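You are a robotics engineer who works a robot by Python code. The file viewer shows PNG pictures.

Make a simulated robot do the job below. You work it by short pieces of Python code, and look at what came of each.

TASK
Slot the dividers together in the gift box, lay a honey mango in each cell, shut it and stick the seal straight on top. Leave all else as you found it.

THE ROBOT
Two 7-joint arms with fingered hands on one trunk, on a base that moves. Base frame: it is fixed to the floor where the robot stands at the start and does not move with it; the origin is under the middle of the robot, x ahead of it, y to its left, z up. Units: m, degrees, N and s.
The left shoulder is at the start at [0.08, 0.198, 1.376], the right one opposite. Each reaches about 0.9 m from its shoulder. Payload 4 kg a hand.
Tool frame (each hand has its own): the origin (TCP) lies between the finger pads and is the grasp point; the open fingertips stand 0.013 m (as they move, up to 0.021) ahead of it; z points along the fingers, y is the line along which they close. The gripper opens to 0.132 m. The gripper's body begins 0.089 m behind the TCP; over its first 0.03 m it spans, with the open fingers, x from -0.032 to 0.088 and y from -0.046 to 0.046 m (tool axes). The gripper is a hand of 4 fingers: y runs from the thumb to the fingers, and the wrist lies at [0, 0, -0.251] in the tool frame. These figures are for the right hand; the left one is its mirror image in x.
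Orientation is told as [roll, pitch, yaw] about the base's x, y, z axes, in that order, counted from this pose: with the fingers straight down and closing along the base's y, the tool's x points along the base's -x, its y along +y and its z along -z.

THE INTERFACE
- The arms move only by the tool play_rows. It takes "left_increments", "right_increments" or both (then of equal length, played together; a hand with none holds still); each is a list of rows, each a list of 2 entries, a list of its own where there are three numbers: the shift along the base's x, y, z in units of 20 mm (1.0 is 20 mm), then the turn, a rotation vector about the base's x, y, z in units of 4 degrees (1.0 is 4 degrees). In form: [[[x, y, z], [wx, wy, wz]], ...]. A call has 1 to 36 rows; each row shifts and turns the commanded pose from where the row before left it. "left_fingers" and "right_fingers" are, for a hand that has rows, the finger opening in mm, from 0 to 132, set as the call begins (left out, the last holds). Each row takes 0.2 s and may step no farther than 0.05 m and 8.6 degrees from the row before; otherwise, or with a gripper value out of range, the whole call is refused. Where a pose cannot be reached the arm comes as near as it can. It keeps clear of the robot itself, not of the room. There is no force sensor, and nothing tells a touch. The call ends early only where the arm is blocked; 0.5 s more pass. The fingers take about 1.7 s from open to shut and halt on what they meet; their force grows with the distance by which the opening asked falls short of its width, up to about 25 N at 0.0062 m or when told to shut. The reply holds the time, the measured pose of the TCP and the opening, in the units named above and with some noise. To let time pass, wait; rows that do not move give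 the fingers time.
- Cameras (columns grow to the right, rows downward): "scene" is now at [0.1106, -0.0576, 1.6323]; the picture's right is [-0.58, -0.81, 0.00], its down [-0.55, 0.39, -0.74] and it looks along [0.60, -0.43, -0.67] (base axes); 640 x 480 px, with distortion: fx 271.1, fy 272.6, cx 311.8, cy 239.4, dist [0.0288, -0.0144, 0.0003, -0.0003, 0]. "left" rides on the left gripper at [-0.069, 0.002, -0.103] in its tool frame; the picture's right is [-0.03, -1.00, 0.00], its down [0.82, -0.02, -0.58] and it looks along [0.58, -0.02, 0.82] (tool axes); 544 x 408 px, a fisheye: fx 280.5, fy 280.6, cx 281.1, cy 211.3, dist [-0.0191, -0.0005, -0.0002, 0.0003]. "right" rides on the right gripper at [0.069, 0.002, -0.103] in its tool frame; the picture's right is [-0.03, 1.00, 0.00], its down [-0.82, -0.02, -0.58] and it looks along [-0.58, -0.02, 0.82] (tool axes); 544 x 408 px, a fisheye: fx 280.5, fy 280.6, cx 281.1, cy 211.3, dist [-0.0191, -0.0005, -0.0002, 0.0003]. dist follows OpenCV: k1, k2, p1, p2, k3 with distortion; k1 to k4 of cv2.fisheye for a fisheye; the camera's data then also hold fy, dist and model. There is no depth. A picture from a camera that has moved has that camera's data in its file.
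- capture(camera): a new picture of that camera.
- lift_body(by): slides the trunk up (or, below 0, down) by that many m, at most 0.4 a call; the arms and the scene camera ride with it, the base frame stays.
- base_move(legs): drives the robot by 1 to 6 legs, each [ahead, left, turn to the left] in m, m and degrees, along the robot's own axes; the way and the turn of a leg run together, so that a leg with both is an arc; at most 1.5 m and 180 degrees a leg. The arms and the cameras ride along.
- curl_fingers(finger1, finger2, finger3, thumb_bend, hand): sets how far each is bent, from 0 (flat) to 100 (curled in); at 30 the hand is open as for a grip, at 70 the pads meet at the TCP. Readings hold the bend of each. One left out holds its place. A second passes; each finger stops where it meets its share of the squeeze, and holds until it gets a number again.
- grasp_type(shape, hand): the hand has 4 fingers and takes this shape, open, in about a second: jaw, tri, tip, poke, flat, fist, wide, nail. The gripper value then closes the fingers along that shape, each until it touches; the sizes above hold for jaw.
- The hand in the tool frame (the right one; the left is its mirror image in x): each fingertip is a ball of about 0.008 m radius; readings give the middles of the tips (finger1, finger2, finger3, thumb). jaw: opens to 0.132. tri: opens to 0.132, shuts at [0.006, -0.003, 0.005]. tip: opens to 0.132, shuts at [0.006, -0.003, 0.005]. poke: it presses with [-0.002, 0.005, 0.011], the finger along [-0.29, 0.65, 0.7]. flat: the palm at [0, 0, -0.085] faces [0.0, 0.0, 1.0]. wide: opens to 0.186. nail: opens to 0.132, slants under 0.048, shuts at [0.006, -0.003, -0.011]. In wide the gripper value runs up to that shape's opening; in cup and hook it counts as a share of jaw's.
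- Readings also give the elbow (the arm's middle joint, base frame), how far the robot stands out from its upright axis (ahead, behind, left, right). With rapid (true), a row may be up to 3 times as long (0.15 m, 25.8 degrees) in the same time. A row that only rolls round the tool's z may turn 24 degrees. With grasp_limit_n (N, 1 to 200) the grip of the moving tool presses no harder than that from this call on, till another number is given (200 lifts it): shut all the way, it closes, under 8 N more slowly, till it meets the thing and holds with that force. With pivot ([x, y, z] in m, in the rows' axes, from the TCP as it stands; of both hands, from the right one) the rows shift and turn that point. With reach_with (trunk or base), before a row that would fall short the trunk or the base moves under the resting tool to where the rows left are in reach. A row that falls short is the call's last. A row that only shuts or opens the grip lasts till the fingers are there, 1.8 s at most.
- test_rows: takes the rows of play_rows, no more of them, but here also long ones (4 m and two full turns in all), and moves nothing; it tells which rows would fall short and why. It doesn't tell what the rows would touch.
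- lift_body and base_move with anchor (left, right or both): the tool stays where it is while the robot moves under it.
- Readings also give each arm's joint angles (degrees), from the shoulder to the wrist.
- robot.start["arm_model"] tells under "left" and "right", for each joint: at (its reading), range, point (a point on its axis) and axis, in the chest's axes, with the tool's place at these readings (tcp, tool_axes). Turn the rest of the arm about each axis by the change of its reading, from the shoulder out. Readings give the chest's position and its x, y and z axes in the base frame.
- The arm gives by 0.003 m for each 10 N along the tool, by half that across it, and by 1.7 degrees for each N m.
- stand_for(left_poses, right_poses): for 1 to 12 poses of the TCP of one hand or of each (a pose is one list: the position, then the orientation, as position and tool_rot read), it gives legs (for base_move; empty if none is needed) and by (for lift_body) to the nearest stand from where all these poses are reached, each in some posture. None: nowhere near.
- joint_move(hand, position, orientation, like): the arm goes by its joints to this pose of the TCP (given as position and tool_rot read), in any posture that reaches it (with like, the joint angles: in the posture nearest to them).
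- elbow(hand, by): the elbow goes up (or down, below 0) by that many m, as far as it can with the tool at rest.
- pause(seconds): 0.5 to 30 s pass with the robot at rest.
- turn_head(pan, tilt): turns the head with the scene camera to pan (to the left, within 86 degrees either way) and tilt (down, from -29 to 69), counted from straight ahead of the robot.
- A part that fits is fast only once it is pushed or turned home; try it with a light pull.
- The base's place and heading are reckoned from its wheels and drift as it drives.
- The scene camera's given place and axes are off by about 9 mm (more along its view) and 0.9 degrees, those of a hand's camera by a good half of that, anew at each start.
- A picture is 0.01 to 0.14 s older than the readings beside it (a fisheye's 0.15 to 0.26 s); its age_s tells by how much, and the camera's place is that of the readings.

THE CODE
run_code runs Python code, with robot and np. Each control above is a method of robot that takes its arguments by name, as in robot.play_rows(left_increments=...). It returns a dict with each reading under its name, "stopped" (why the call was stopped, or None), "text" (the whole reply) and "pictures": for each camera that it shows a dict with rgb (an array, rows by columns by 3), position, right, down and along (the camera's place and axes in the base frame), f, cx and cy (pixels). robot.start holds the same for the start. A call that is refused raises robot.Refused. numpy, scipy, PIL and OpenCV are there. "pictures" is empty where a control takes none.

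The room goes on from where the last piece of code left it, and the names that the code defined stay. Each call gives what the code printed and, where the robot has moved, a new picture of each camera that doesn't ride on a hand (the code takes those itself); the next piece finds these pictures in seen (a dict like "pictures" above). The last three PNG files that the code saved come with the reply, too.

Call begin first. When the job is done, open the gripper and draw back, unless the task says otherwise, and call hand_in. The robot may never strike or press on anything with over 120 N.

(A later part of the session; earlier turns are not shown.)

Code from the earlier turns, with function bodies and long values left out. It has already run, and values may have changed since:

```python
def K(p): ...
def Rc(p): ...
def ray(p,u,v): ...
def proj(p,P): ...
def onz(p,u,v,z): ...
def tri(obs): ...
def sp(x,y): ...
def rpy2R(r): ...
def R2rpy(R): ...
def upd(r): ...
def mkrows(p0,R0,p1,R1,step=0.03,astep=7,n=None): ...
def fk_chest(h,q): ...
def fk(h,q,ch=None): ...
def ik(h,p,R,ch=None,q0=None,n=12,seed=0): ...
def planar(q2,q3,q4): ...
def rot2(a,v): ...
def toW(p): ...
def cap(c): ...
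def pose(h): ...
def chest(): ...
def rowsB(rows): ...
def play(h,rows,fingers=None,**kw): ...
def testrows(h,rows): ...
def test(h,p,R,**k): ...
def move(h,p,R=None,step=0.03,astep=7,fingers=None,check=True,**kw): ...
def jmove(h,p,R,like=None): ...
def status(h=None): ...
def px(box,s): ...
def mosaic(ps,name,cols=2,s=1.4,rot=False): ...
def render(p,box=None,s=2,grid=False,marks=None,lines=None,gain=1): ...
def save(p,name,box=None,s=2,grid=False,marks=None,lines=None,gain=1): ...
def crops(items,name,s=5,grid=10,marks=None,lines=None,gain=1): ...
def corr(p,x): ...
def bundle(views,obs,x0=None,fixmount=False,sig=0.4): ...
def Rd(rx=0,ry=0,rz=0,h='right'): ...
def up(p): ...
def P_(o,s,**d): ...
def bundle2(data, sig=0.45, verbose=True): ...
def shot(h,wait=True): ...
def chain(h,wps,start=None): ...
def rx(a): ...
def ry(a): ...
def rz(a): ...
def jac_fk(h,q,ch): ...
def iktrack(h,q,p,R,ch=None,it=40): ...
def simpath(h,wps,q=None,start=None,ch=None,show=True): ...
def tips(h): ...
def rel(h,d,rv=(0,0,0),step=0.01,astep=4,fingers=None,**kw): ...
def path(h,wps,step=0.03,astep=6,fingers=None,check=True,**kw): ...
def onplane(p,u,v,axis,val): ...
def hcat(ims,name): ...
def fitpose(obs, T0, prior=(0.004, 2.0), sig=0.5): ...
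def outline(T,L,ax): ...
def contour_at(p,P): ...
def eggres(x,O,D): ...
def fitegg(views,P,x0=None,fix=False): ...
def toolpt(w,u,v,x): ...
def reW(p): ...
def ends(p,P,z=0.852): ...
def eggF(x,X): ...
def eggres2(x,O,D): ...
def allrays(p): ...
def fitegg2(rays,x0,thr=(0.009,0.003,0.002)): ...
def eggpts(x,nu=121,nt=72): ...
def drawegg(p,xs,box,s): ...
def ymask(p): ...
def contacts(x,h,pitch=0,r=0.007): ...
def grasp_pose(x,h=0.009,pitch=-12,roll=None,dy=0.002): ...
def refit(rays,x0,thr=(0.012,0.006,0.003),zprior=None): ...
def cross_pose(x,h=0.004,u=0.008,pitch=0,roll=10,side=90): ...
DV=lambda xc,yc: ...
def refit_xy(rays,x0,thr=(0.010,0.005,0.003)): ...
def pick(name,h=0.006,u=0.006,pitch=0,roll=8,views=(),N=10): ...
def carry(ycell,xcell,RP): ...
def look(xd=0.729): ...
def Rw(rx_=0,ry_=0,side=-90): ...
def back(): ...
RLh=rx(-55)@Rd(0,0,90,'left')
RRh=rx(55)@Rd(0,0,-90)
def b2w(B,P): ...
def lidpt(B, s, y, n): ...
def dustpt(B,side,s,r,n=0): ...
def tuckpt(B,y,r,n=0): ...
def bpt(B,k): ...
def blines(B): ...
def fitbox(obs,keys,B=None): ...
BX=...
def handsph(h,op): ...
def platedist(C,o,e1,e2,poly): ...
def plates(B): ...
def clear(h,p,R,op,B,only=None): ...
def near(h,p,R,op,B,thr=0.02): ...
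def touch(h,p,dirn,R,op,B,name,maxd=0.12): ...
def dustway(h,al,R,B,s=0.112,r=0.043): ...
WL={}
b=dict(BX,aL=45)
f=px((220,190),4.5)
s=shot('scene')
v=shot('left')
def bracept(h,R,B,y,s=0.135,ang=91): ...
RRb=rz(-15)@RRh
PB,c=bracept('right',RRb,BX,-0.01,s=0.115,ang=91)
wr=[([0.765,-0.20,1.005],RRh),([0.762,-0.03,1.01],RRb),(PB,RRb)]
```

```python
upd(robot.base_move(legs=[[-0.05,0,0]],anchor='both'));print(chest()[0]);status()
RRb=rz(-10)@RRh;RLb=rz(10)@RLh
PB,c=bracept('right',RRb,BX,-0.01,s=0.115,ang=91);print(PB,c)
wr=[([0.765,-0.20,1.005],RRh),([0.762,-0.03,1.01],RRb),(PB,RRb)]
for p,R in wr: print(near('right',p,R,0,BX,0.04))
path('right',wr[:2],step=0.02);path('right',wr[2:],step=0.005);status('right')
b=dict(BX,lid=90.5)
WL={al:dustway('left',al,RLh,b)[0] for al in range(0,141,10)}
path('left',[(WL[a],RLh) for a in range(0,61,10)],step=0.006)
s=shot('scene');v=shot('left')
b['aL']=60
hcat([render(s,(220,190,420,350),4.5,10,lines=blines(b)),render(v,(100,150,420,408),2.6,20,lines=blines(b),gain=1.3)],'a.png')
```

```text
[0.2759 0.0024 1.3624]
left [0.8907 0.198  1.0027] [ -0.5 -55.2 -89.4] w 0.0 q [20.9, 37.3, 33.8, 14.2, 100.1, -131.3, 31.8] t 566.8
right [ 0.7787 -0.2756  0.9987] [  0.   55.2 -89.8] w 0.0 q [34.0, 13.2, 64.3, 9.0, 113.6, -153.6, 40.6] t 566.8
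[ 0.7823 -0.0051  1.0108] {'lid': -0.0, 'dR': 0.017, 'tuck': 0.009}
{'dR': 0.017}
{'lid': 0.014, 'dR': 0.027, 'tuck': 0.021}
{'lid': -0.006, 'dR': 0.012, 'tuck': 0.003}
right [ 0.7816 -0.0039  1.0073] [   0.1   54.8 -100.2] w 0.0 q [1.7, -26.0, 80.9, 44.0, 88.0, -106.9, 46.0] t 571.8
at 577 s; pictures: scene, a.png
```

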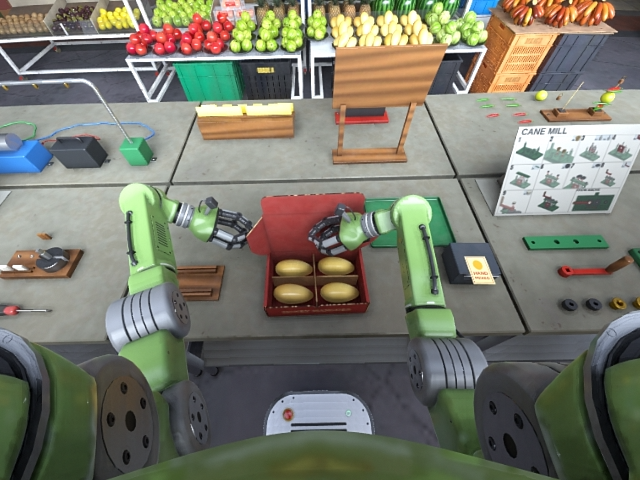

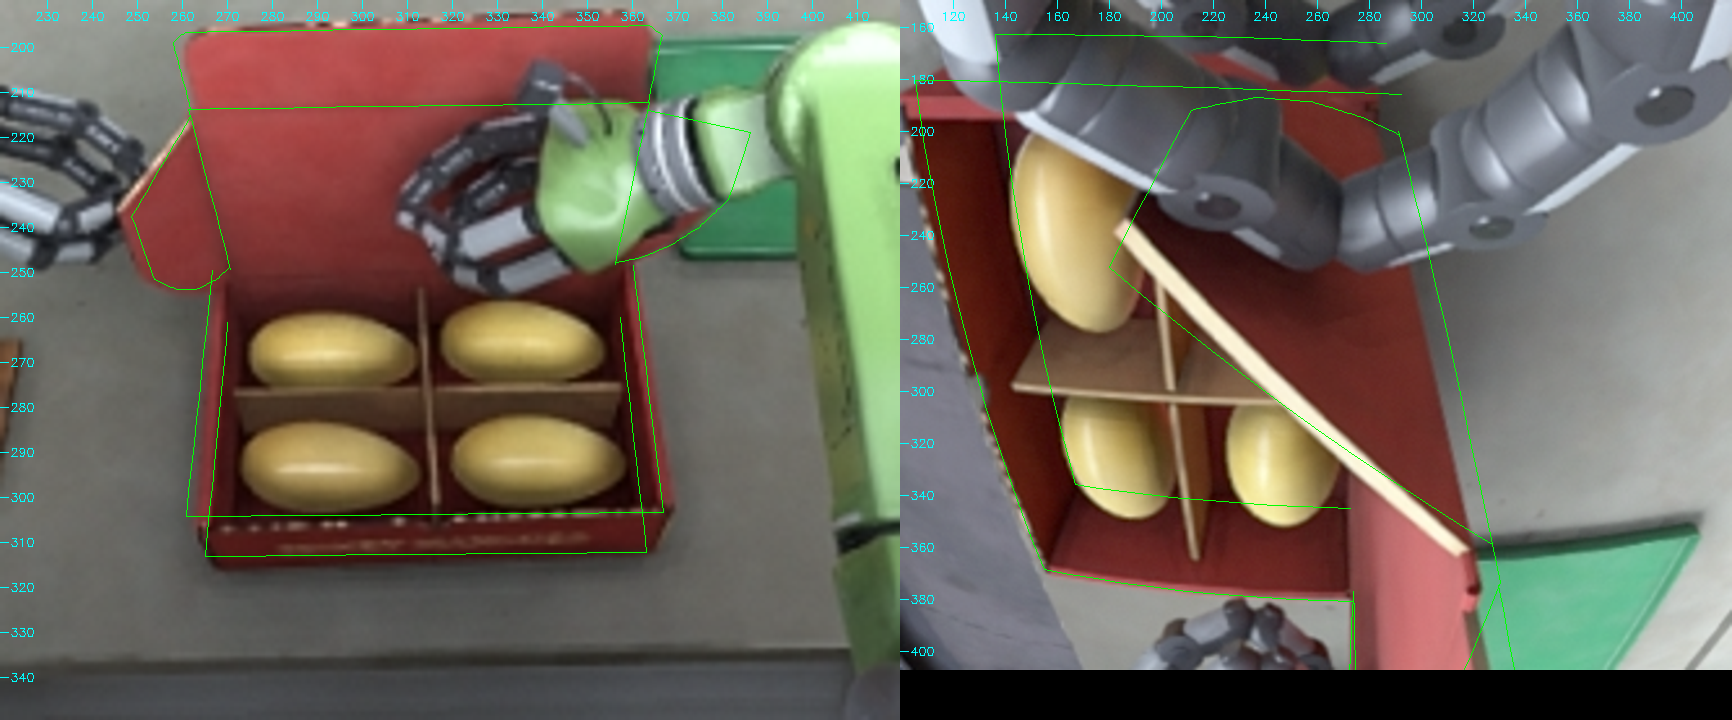

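```python
s_a,v_a=s,v
path('left',[(WL[a],RLh) for a in (50,40,30,20)]+[(WL[10]+[0,0.02,0],RLh)],step=0.008)
s=shot('scene');v=shot('left')
hcat([render(s,(220,180,420,340),4.5,10),render(v,(0,150,320,408),2.6,20,gain=1.3)],'a.png')
```

```text
at 581 s; pictures: scene, a.png
```

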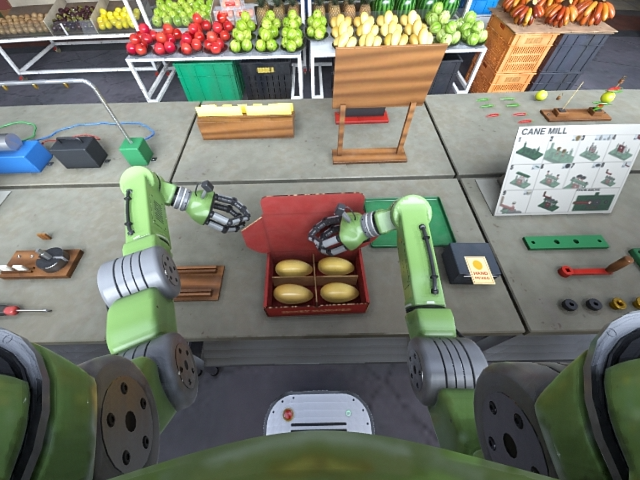

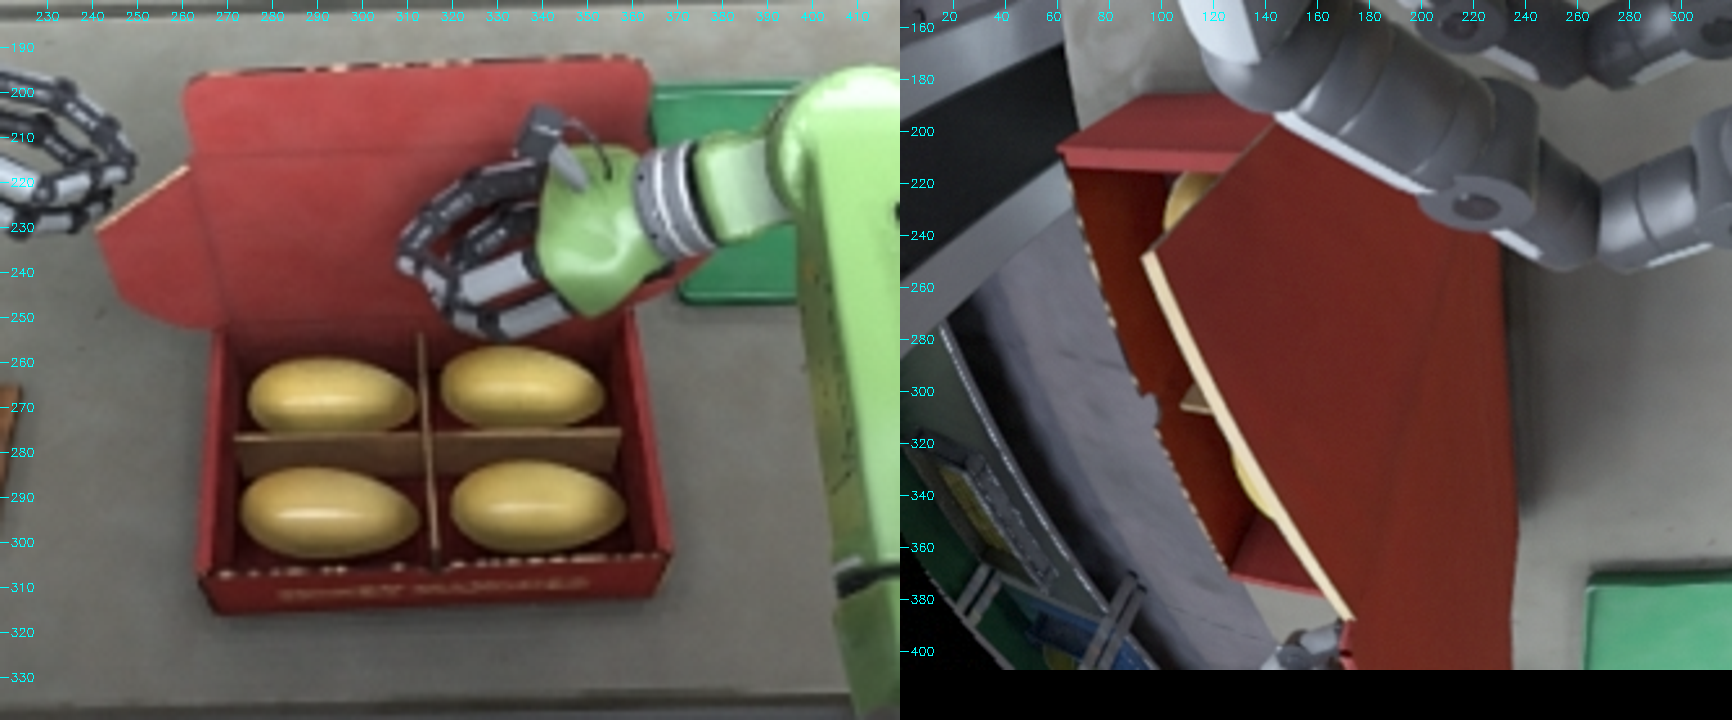

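```python
def PL(o,sc,**d): return P_(o,sc,**{k:(a-900,b) for k,(a,b) in d.items()})
ba=fitbox([(s_a,P_((220,190),4.5,fL1=(119,210),fL0=(188,122),tFL=(198,533),tFR=(672,510),bFL=(214,570),bFR=(657,550))),(v_a,PL((100,150),2.6,fL1=(1120,225),fL0=(1463,552),itFR=(1047,569)))],['x','y','yaw','lid','aL'],dict(BX,aL=50))
bb=fitbox([(s,P_((220,180),4.5,fL1=(97,230),fL0=(188,168),tFL=(197,577),tFR=(672,554),bFL=(214,614),bFR=(657,594))),(v,PL((0,150),2.6,fL1=(1148,256),fL0=(1349,620),tFL=(1058,148)))],['x','y','yaw','lid','aL'],dict(BX,aL=25))
```

```text
{'x': 0.8195, 'y': 0.0037, 'yaw': 1.3637, 'lid': 92.408, 'aL': 47.6791, 'aR': 0.0, 'aT': 0.0} res [-0.2  0.2  0.5 -0.2 -0.5 -0.2  0.6  0.2  0.1  0.2 -0.   0.3 -0.1 -0.1  0.1  0.1  0.5 -0.6]
{'x': 0.8204, 'y': 0.0027, 'yaw': 1.296, 'lid': 92.4127, 'aL': 25.7959, 'aR': 0.0, 'aT': 0.0} res [ 0.2 -0.   0.7 -0.7 -0.1 -0.2  0.7  0.2  0.2  0.2  0.1  0.3 -0.1 -0.2  0.  -0.1  0.4  0. ]
at 581 s; pictures: none, as the robot has not moved
```

```python
BX=dict(bb,lid=92.)
PB,c=bracept('right',RRb,BX,0.06,s=0.095,ang=92);print(PB,c)
p,_=pose('right')
path('right',[(p+[-0.008,0,0],RRb),(PB+[-0.008,0,0],RRb),(PB,RRb)],step=0.012)
WL={al:dustway('left',al,RLh,BX)[0] for al in range(0,141,10)}
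path('left',[(WL[a],RLh) for a in range(20,101,10)],step=0.005)
s=shot('scene');v=shot('left');status()
b=dict(BX,aL=100)
hcat([render(s,(220,180,420,340),4.5,10,lines=blines(b)),render(v,(100,150,420,408),2.6,20,lines=blines(b),gain=1.3)],'a.png')
```

```text
[0.7804 0.0618 0.9914] {'lid': -0.001, 'tuck': 0.012}
left [0.7748 0.1524 1.0085] [  0.  -55.1 -89.9] w 0.0 q [20.6, -9.7, 79.6, 23.4, 107.5, -139.2, 44.0] t 588.9
right [0.7804 0.0627 0.9931] [  0.   55.3 -99.9] w 0.0 q [-7.6, -23.9, 77.6, 43.0, 81.8, -95.4, 44.3] t 588.9
at 590 s; pictures: scene, a.png
```

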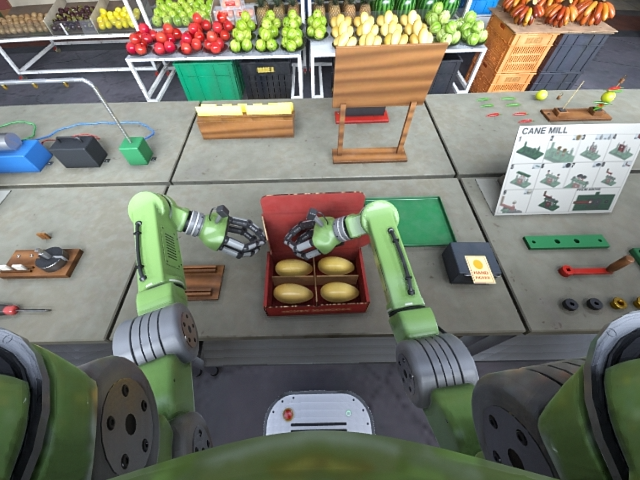

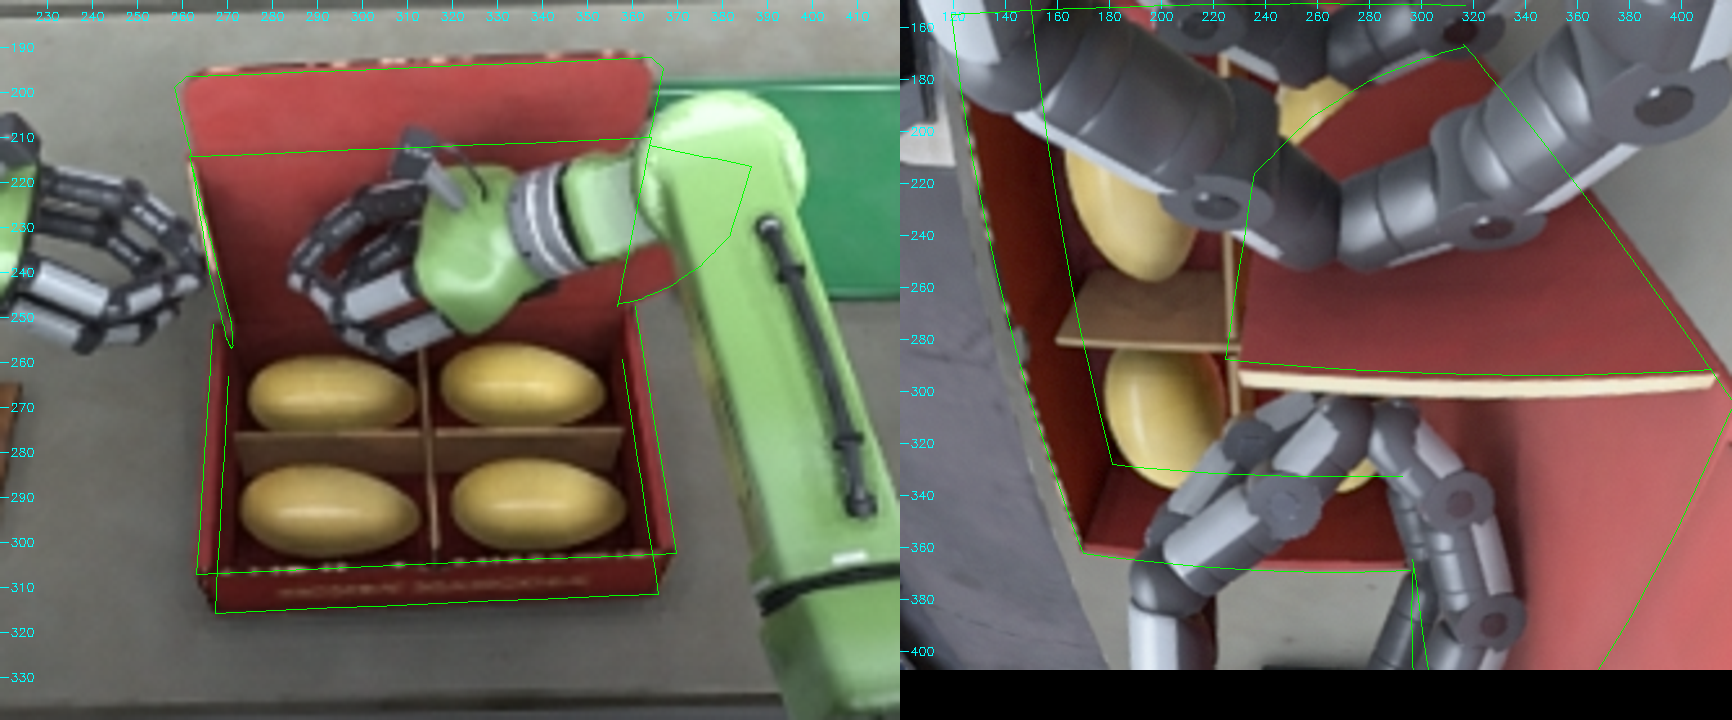

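```python
ba=fitbox([(v,PL((100,150),2.6,fL1=(1241,378),fL0=(1714,381),itFR=(1085,550)))],['x','lid','aL'],dict(BX,aL=100))
path('left',[(WL[a],RLh) for a in (90,80,70)]+[(WL[70]+[0,0.02,0],RLh)],step=0.008)
s=shot('scene');v=shot('left')
hcat([render(s,(220,180,420,340),4.5,10),render(v,(100,150,420,408),2.6,20,gain=1.3)],'a.png')
```

```text
{'x': 0.8204, 'y': 0.0027, 'yaw': 1.296, 'lid': 91.9598, 'aL': 103.5964, 'aR': 0.0, 'aT': 0.0} res [ 0.2 -0.1 -0.3 -2.7  0.1 -2.4]
at 593 s; pictures: scene, a.png
```

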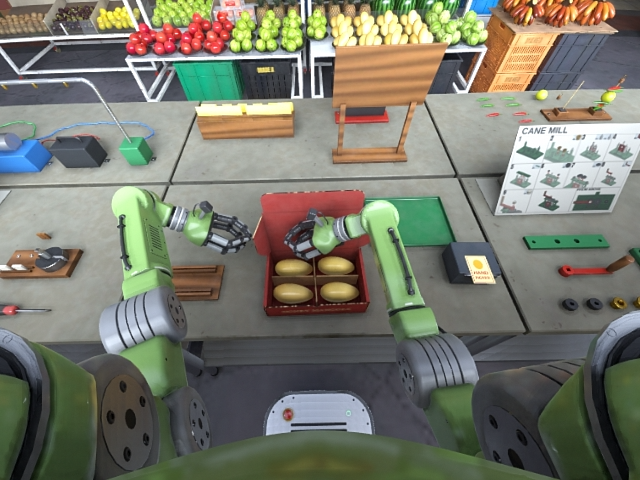

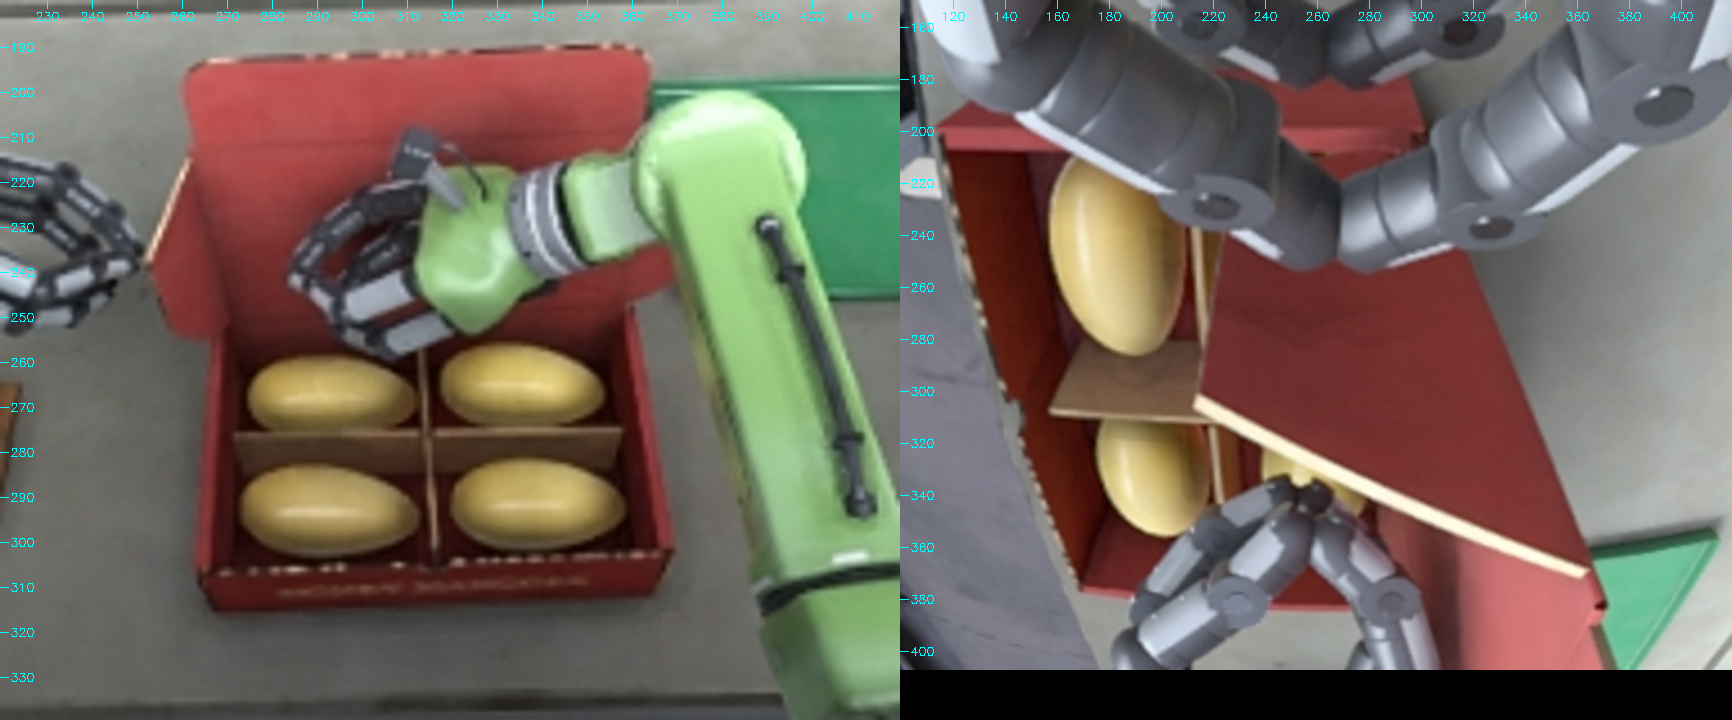

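```python
bb=fitbox([(s,P_((220,180),4.5,fL1=(147,264),fL0=(190,160),tFL=(197,575),tFR=(674,551),bFL=(214,612),bFR=(658,592))),(v,PL((100,150),2.6,fL1=(1197,402),fL0=(1585,573),itFR=(1083,590),tFL=(939,135)))],['x','y','yaw','lid','aL'],dict(BX,aL=70))
```

```text
{'x': 0.8211, 'y': 0.0022, 'yaw': 1.5436, 'lid': 93.721, 'aL': 68.2817, 'aR': 0.0, 'aT': 0.0} res [ 0.8 -0.7  0.5 -0.7  0.2 -0.3  0.8 -0.   0.6  0.2  0.4 -0.1  0.  -0.1 -0.2  0.1  0.8 -1.1 -0.6 -1.7]
at 593 s; pictures: none, as the robot has not moved
```

```python
BX=dict(bb,lid=93.)
rel('right',[-0.004,-0.06,0],step=0.015)
WL={al:dustway('left',al,RLh,BX)[0] for al in range(0,151,2)}
path('left',[(WL[a],RLh) for a in list(range(70,121,10))+[124]],step=0.005)
s1=shot('scene');v1=shot('left')
path('left',[(WL[a],RLh) for a in (110,100,90,80)]+[(WL[80]+[0,0.01,0],RLh)],step=0.008)
s=shot('scene');v=shot('left')
hcat([render(s1,(220,180,420,340),4.5,10),render(v1,(100,150,460,408),2.6,20,gain=1.3)],'b.png')
hcat([render(s,(220,180,420,340),4.5,10),render(v,(100,150,420,408),2.6,20,gain=1.3)],'a.png')
```

```text
at 602 s; pictures: scene, b.png, a.png
```

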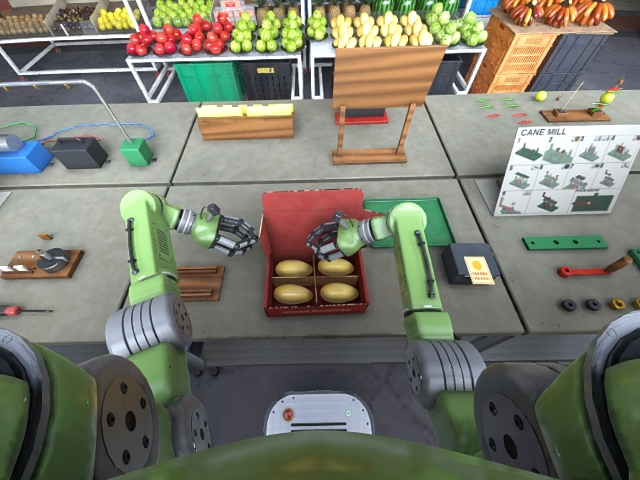

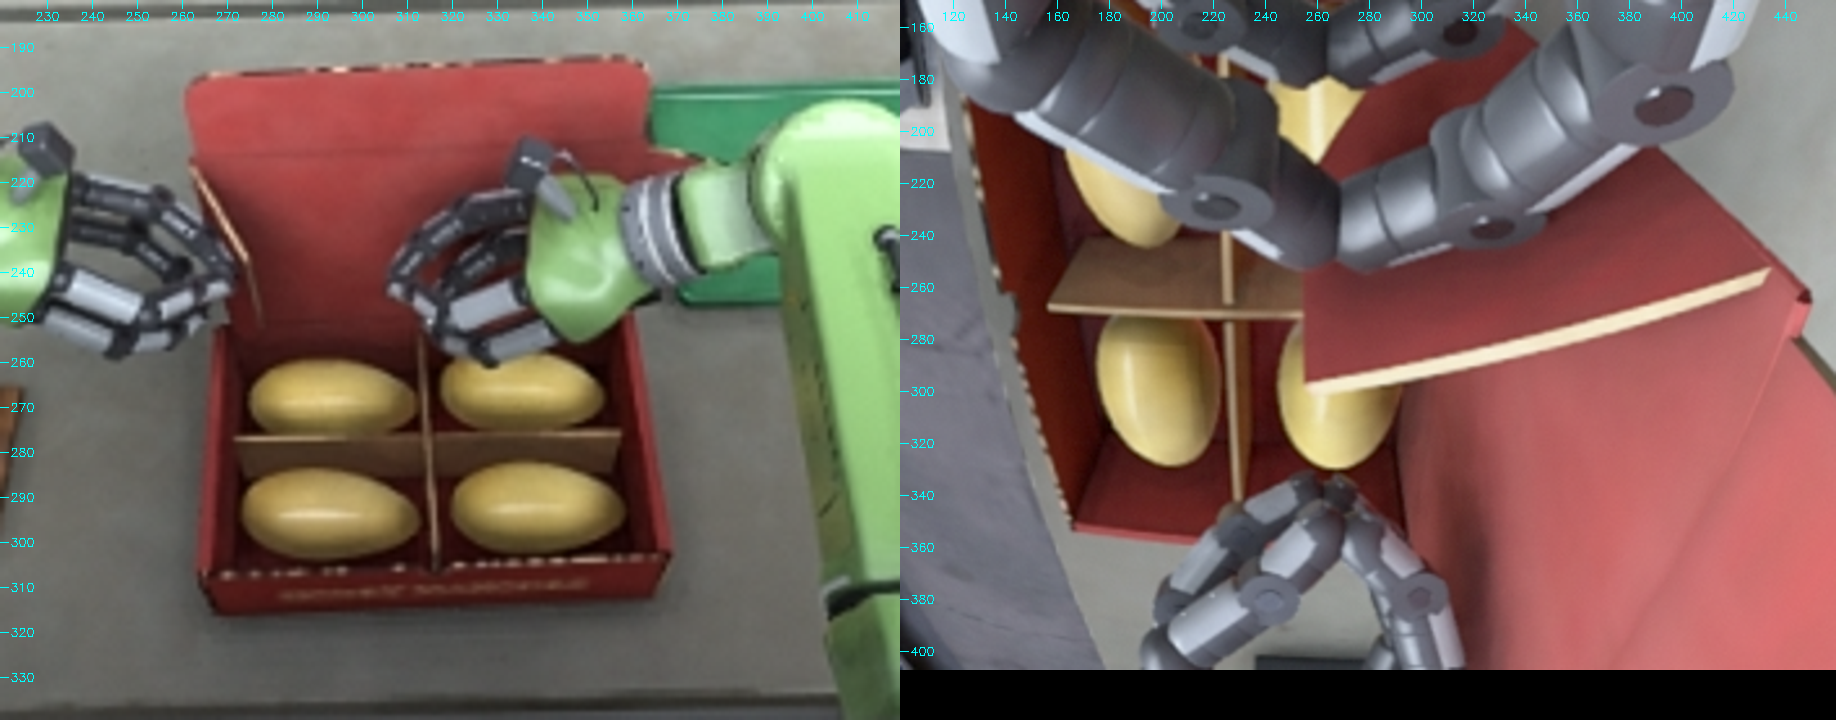

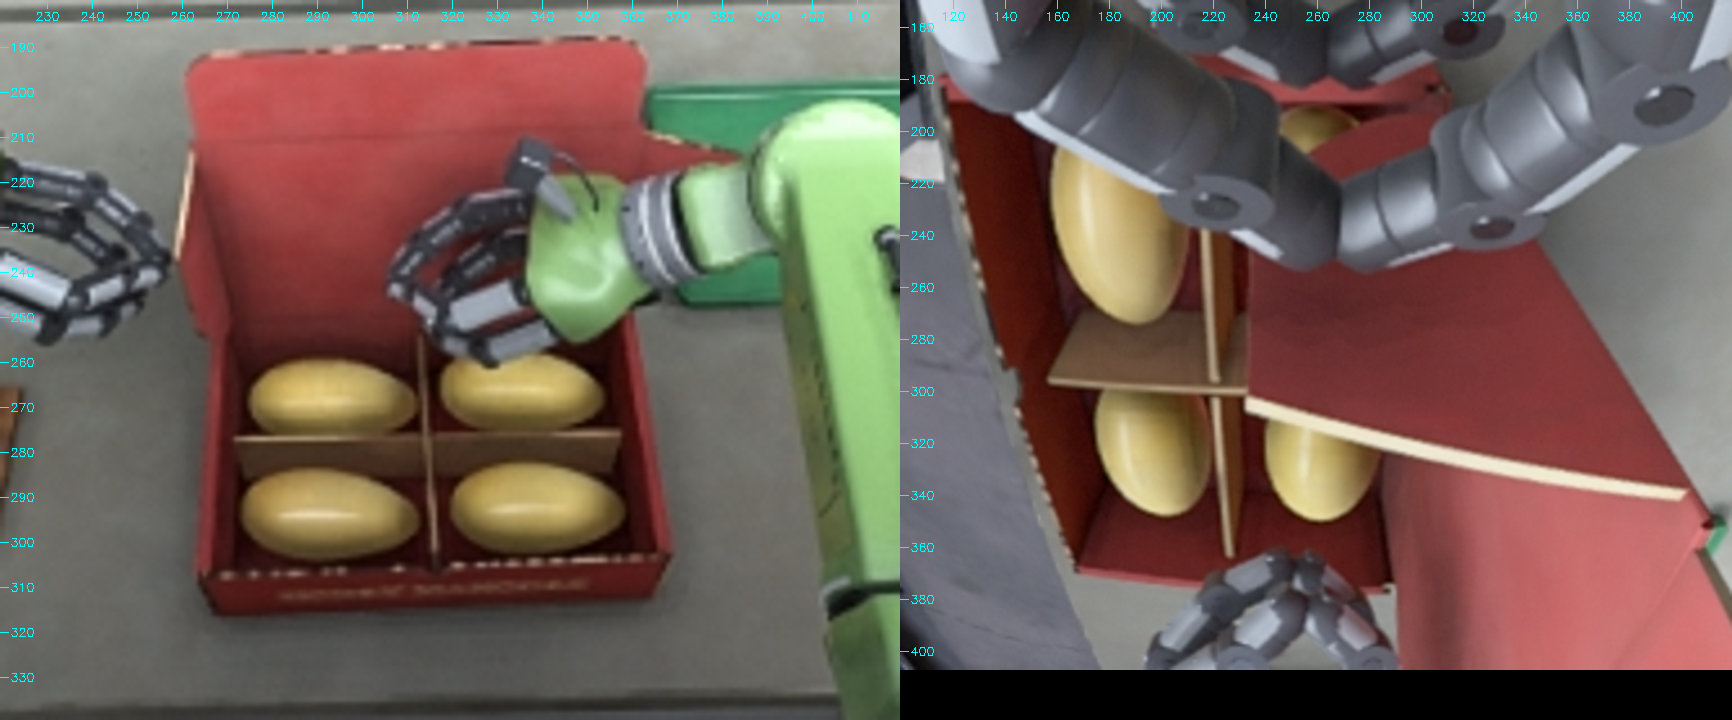

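```python
ba=fitbox([(s1,P_((220,180),4.5,fL1=(246,258),fL0=(192,168),tFL=(197,577),tFR=(674,554))),(v1,PL((100,150),2.6,fL1=(1307,388),fL0=(1766,275),itFR=(1076,529)))],['x','y','lid','aL'],dict(BX,aL=124))
bb=fitbox([(s,P_((220,180),4.5,fL1=(177,258),fL0=(191,152),tFL=(197,577),tFR=(674,554),bFL=(214,614),bFR=(658,595))),(v,PL((100,150),2.6,fL1=(1247,403),fL0=(1684,495),itFR=(1079,570)))],['x','y','yaw','lid','aL'],dict(BX,aL=85))
```

```text
{'x': 0.8214, 'y': 0.0017, 'yaw': 1.5436, 'lid': 92.1927, 'aL': 120.2362, 'aR': 0.0, 'aT': 0.0} res [ 0.8  1.   0.5 -0.1  0.8 -0.2  0.7 -0.1 -1.5  0.8  0.8 -0.5  1.2 -0.9]
{'x': 0.8216, 'y': 0.0015, 'yaw': 1.2276, 'lid': 96.7303, 'aL': 82.1039, 'aR': 0.0, 'aT': 0.0} res [ 0.2 -0.7  1.  -0.3  0.4 -0.4  0.3  0.2  0.7 -0.  -0.1 -0.  -0.  -0.  -0.2 -0.4  0.1 -1.4]
at 602 s; pictures: none, as the robot has not moved
```

```python
BX=dict(bb,lid=95.)
WL={al:dustway('left',al,RLh,BX,r=0.041)[0] for al in range(0,151,2)}
path('left',[(WL[a],RLh) for a in list(range(80,131,10))+[134]],step=0.005)
s1=shot('scene');v1=shot('left')
path('left',[(WL[a],RLh) for a in (120,110,100,90)]+[(WL[84]+[0,0.01,0],RLh)],step=0.008)
s=shot('scene');v=shot('left')
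hcat([render(s1,(220,180,420,340),4.5,10),render(v1,(100,150,460,408),2.6,20,gain=1.3)],'b.png')
hcat([render(s,(220,180,420,340),4.5,10),render(v,(100,150,460,408),2.6,20,gain=1.3)],'a.png')
```

```text
at 609 s; pictures: scene, b.png, a.png
```

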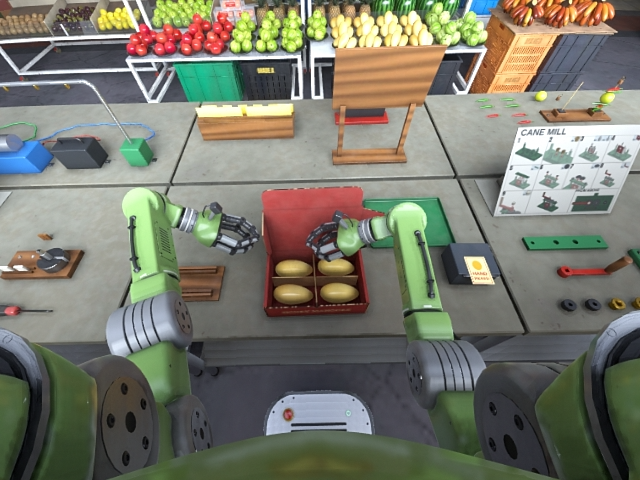

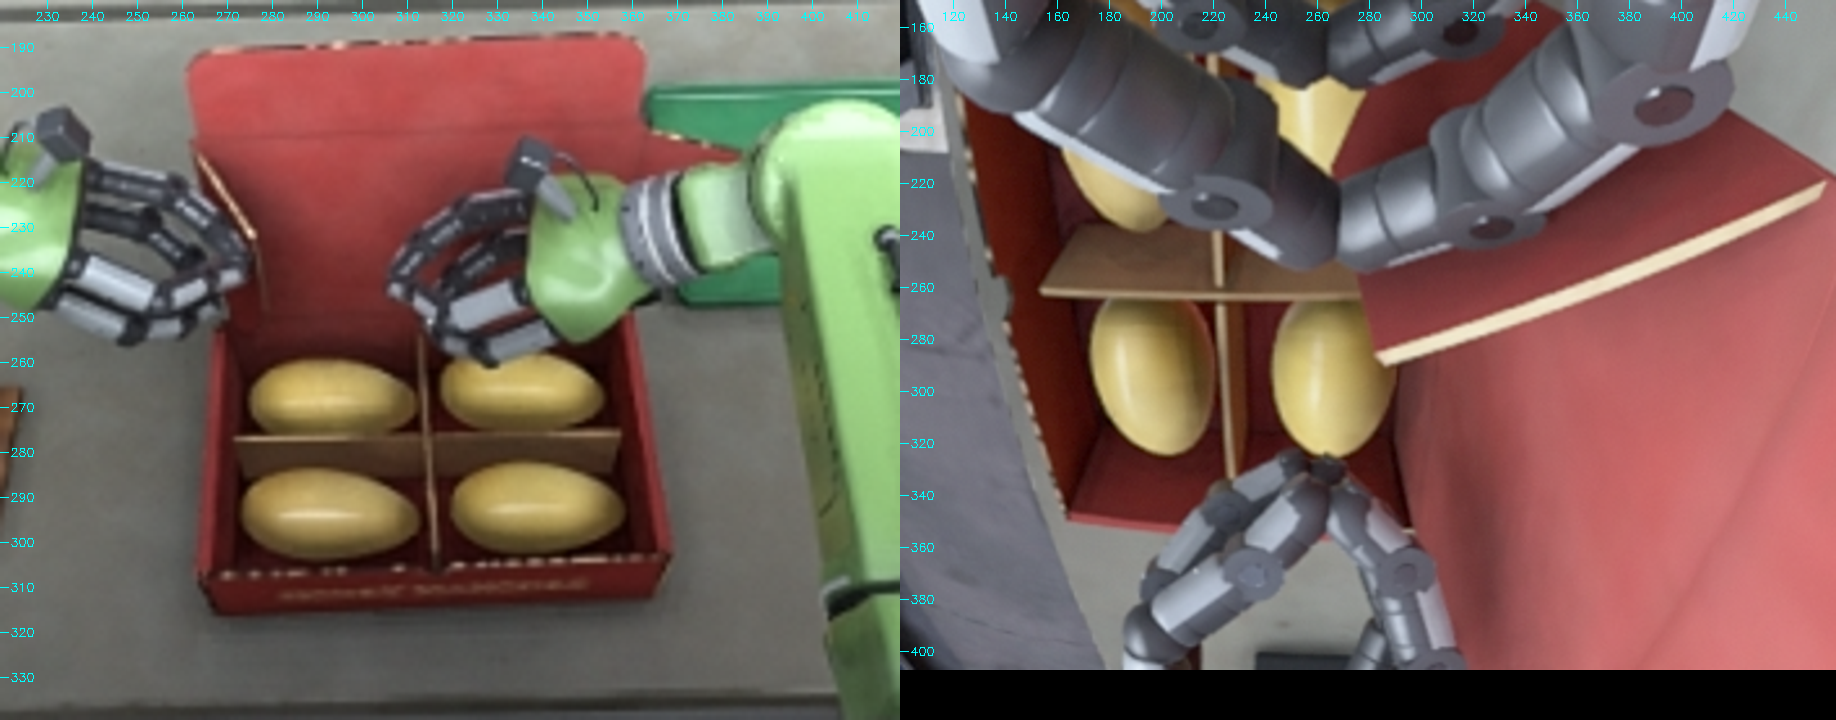

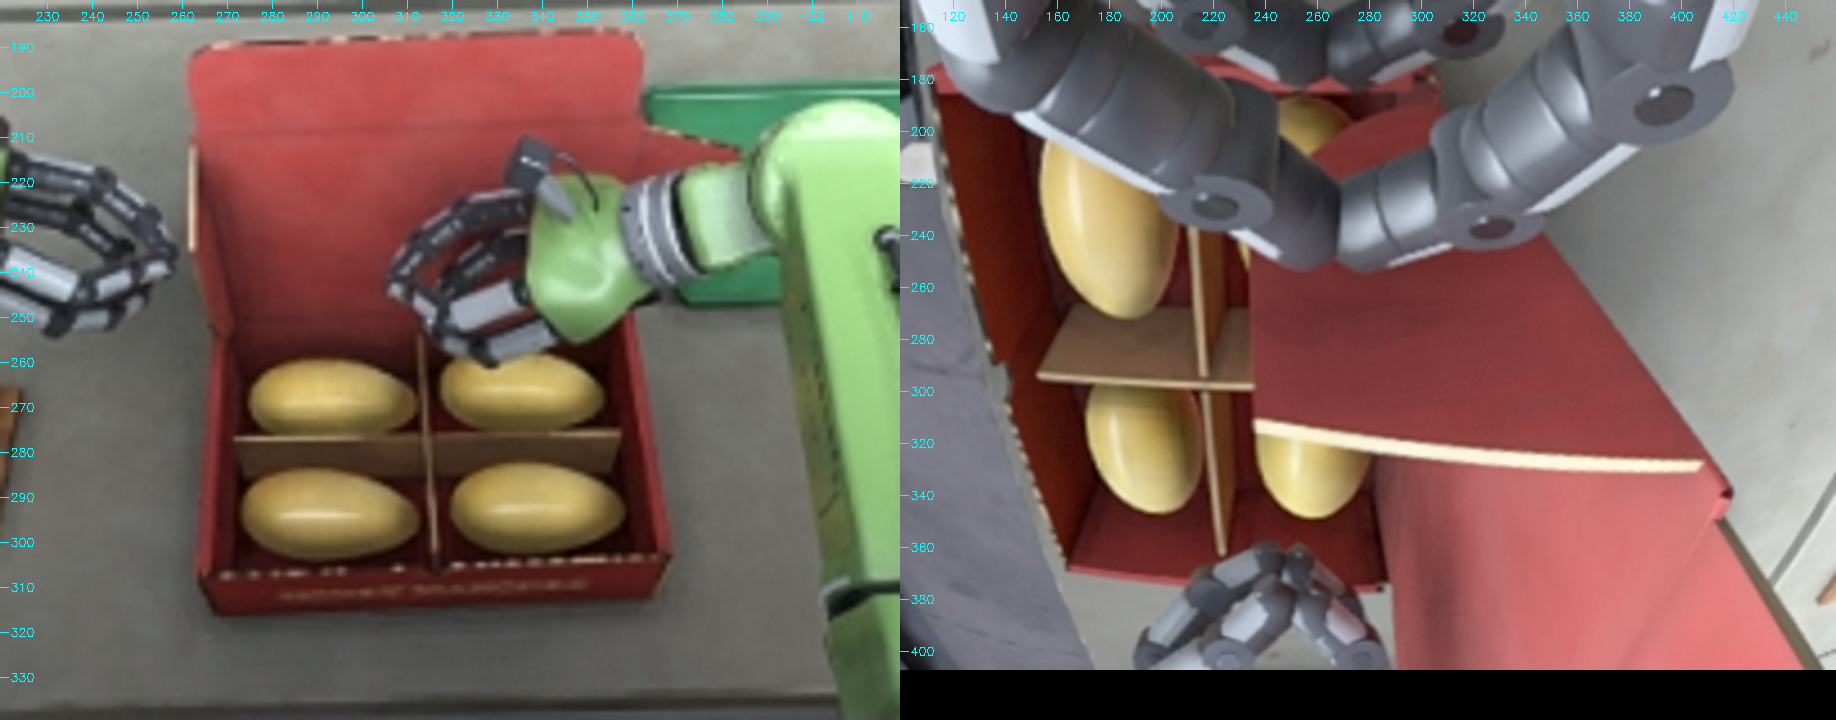

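```python
status('left'); status('right'); print(chest()); print(BX)
import inspect
s=shot('scene')
save(s,'a.png',s=2)
```

```text
left [0.7873 0.1742 1.0095] [  0.1 -54.6 -90.1] w 0.0 q [22.3, -2.8, 76.1, 18.0, 106.4, -139.5, 41.2] t 608.1
right [0.7759 0.0002 0.9925] [ -0.1  55.3 -99.9] w 0.0 q [1.1, -26.5, 79.8, 41.8, 87.1, -103.6, 41.6] t 608.1
(array([0.2734, 0.0035, 1.3675]), array([[ 1.    ,  0.0007,  0.0022],
       [-0.0007,  1.    ,  0.0007],
       [-0.0022, -0.0006,  1.    ]]))
{'x': 0.8216250374088205, 'y': 0.001520903866261018, 'yaw': 1.227595684434266, 'lid': 95.0, 'aL': 82.10391276670833, 'aR': 0.0, 'aT': 0.0}
at 610 s; pictures: scene, a.png
```

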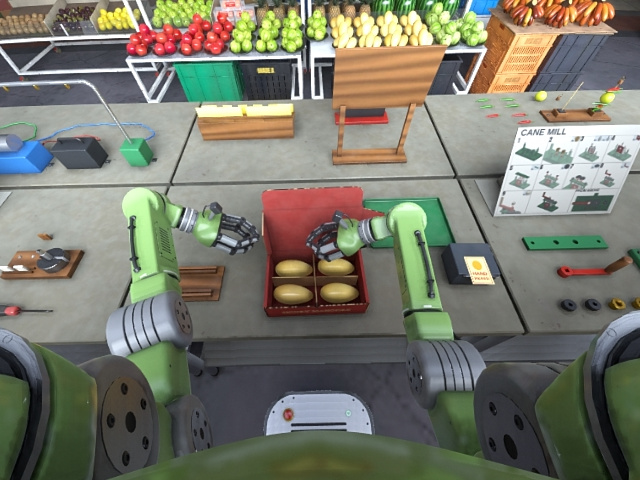

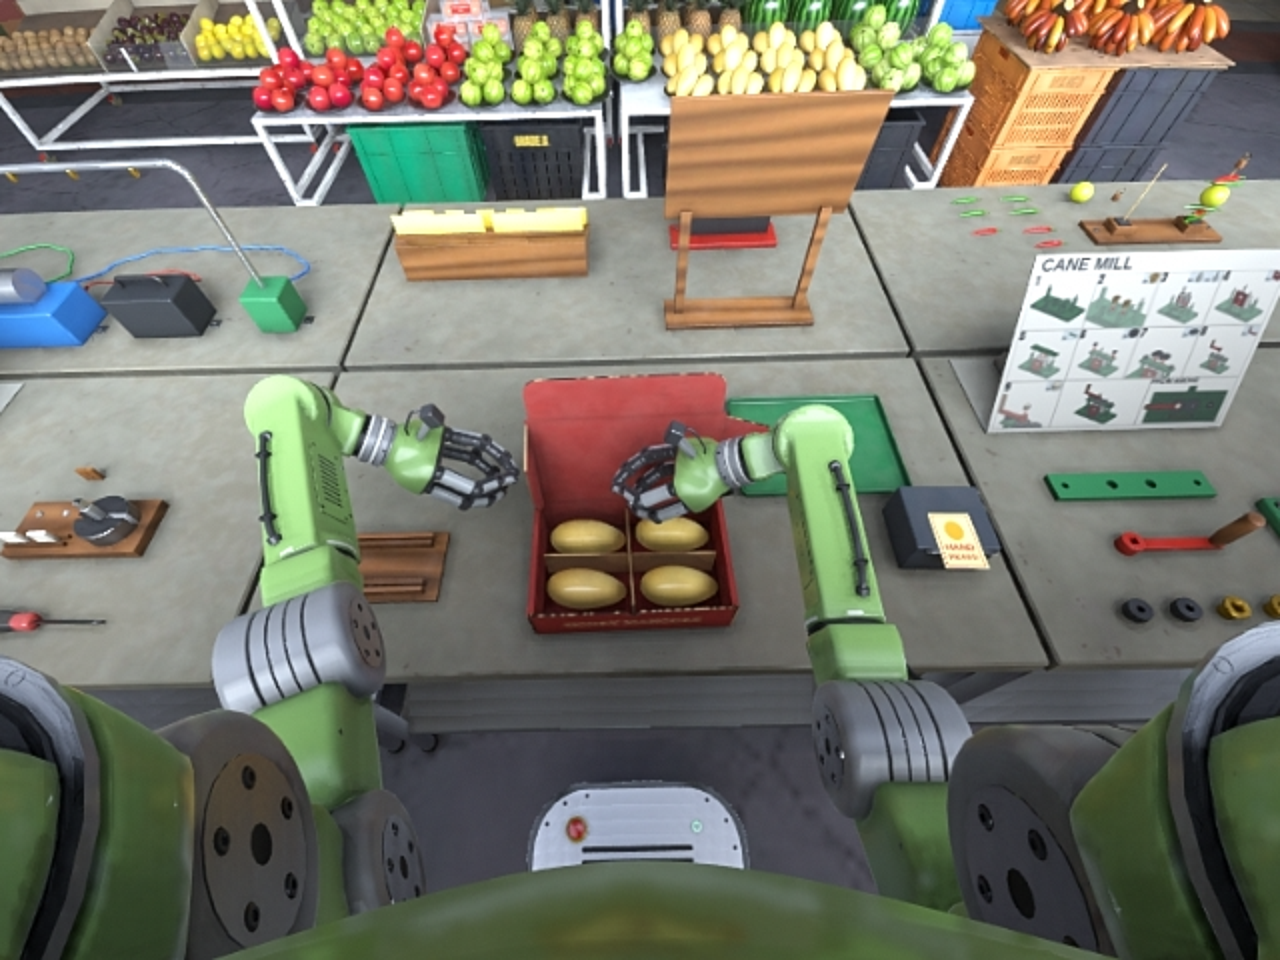

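```python
BX.update(lid=98,aL=90)
v=shot('left'); w=shot('right')
a=render(s,box=(220,180,420,330),s=4.5,lines=blines(BX)); b=render(v,box=(100,100,446,360),s=2.6,lines=blines(BX))
hcat([a,b],'a.png')
save(w,'b.png',s=2,lines=blines(BX))
```

```text
at 611 s; pictures: scene, a.png, b.png
```

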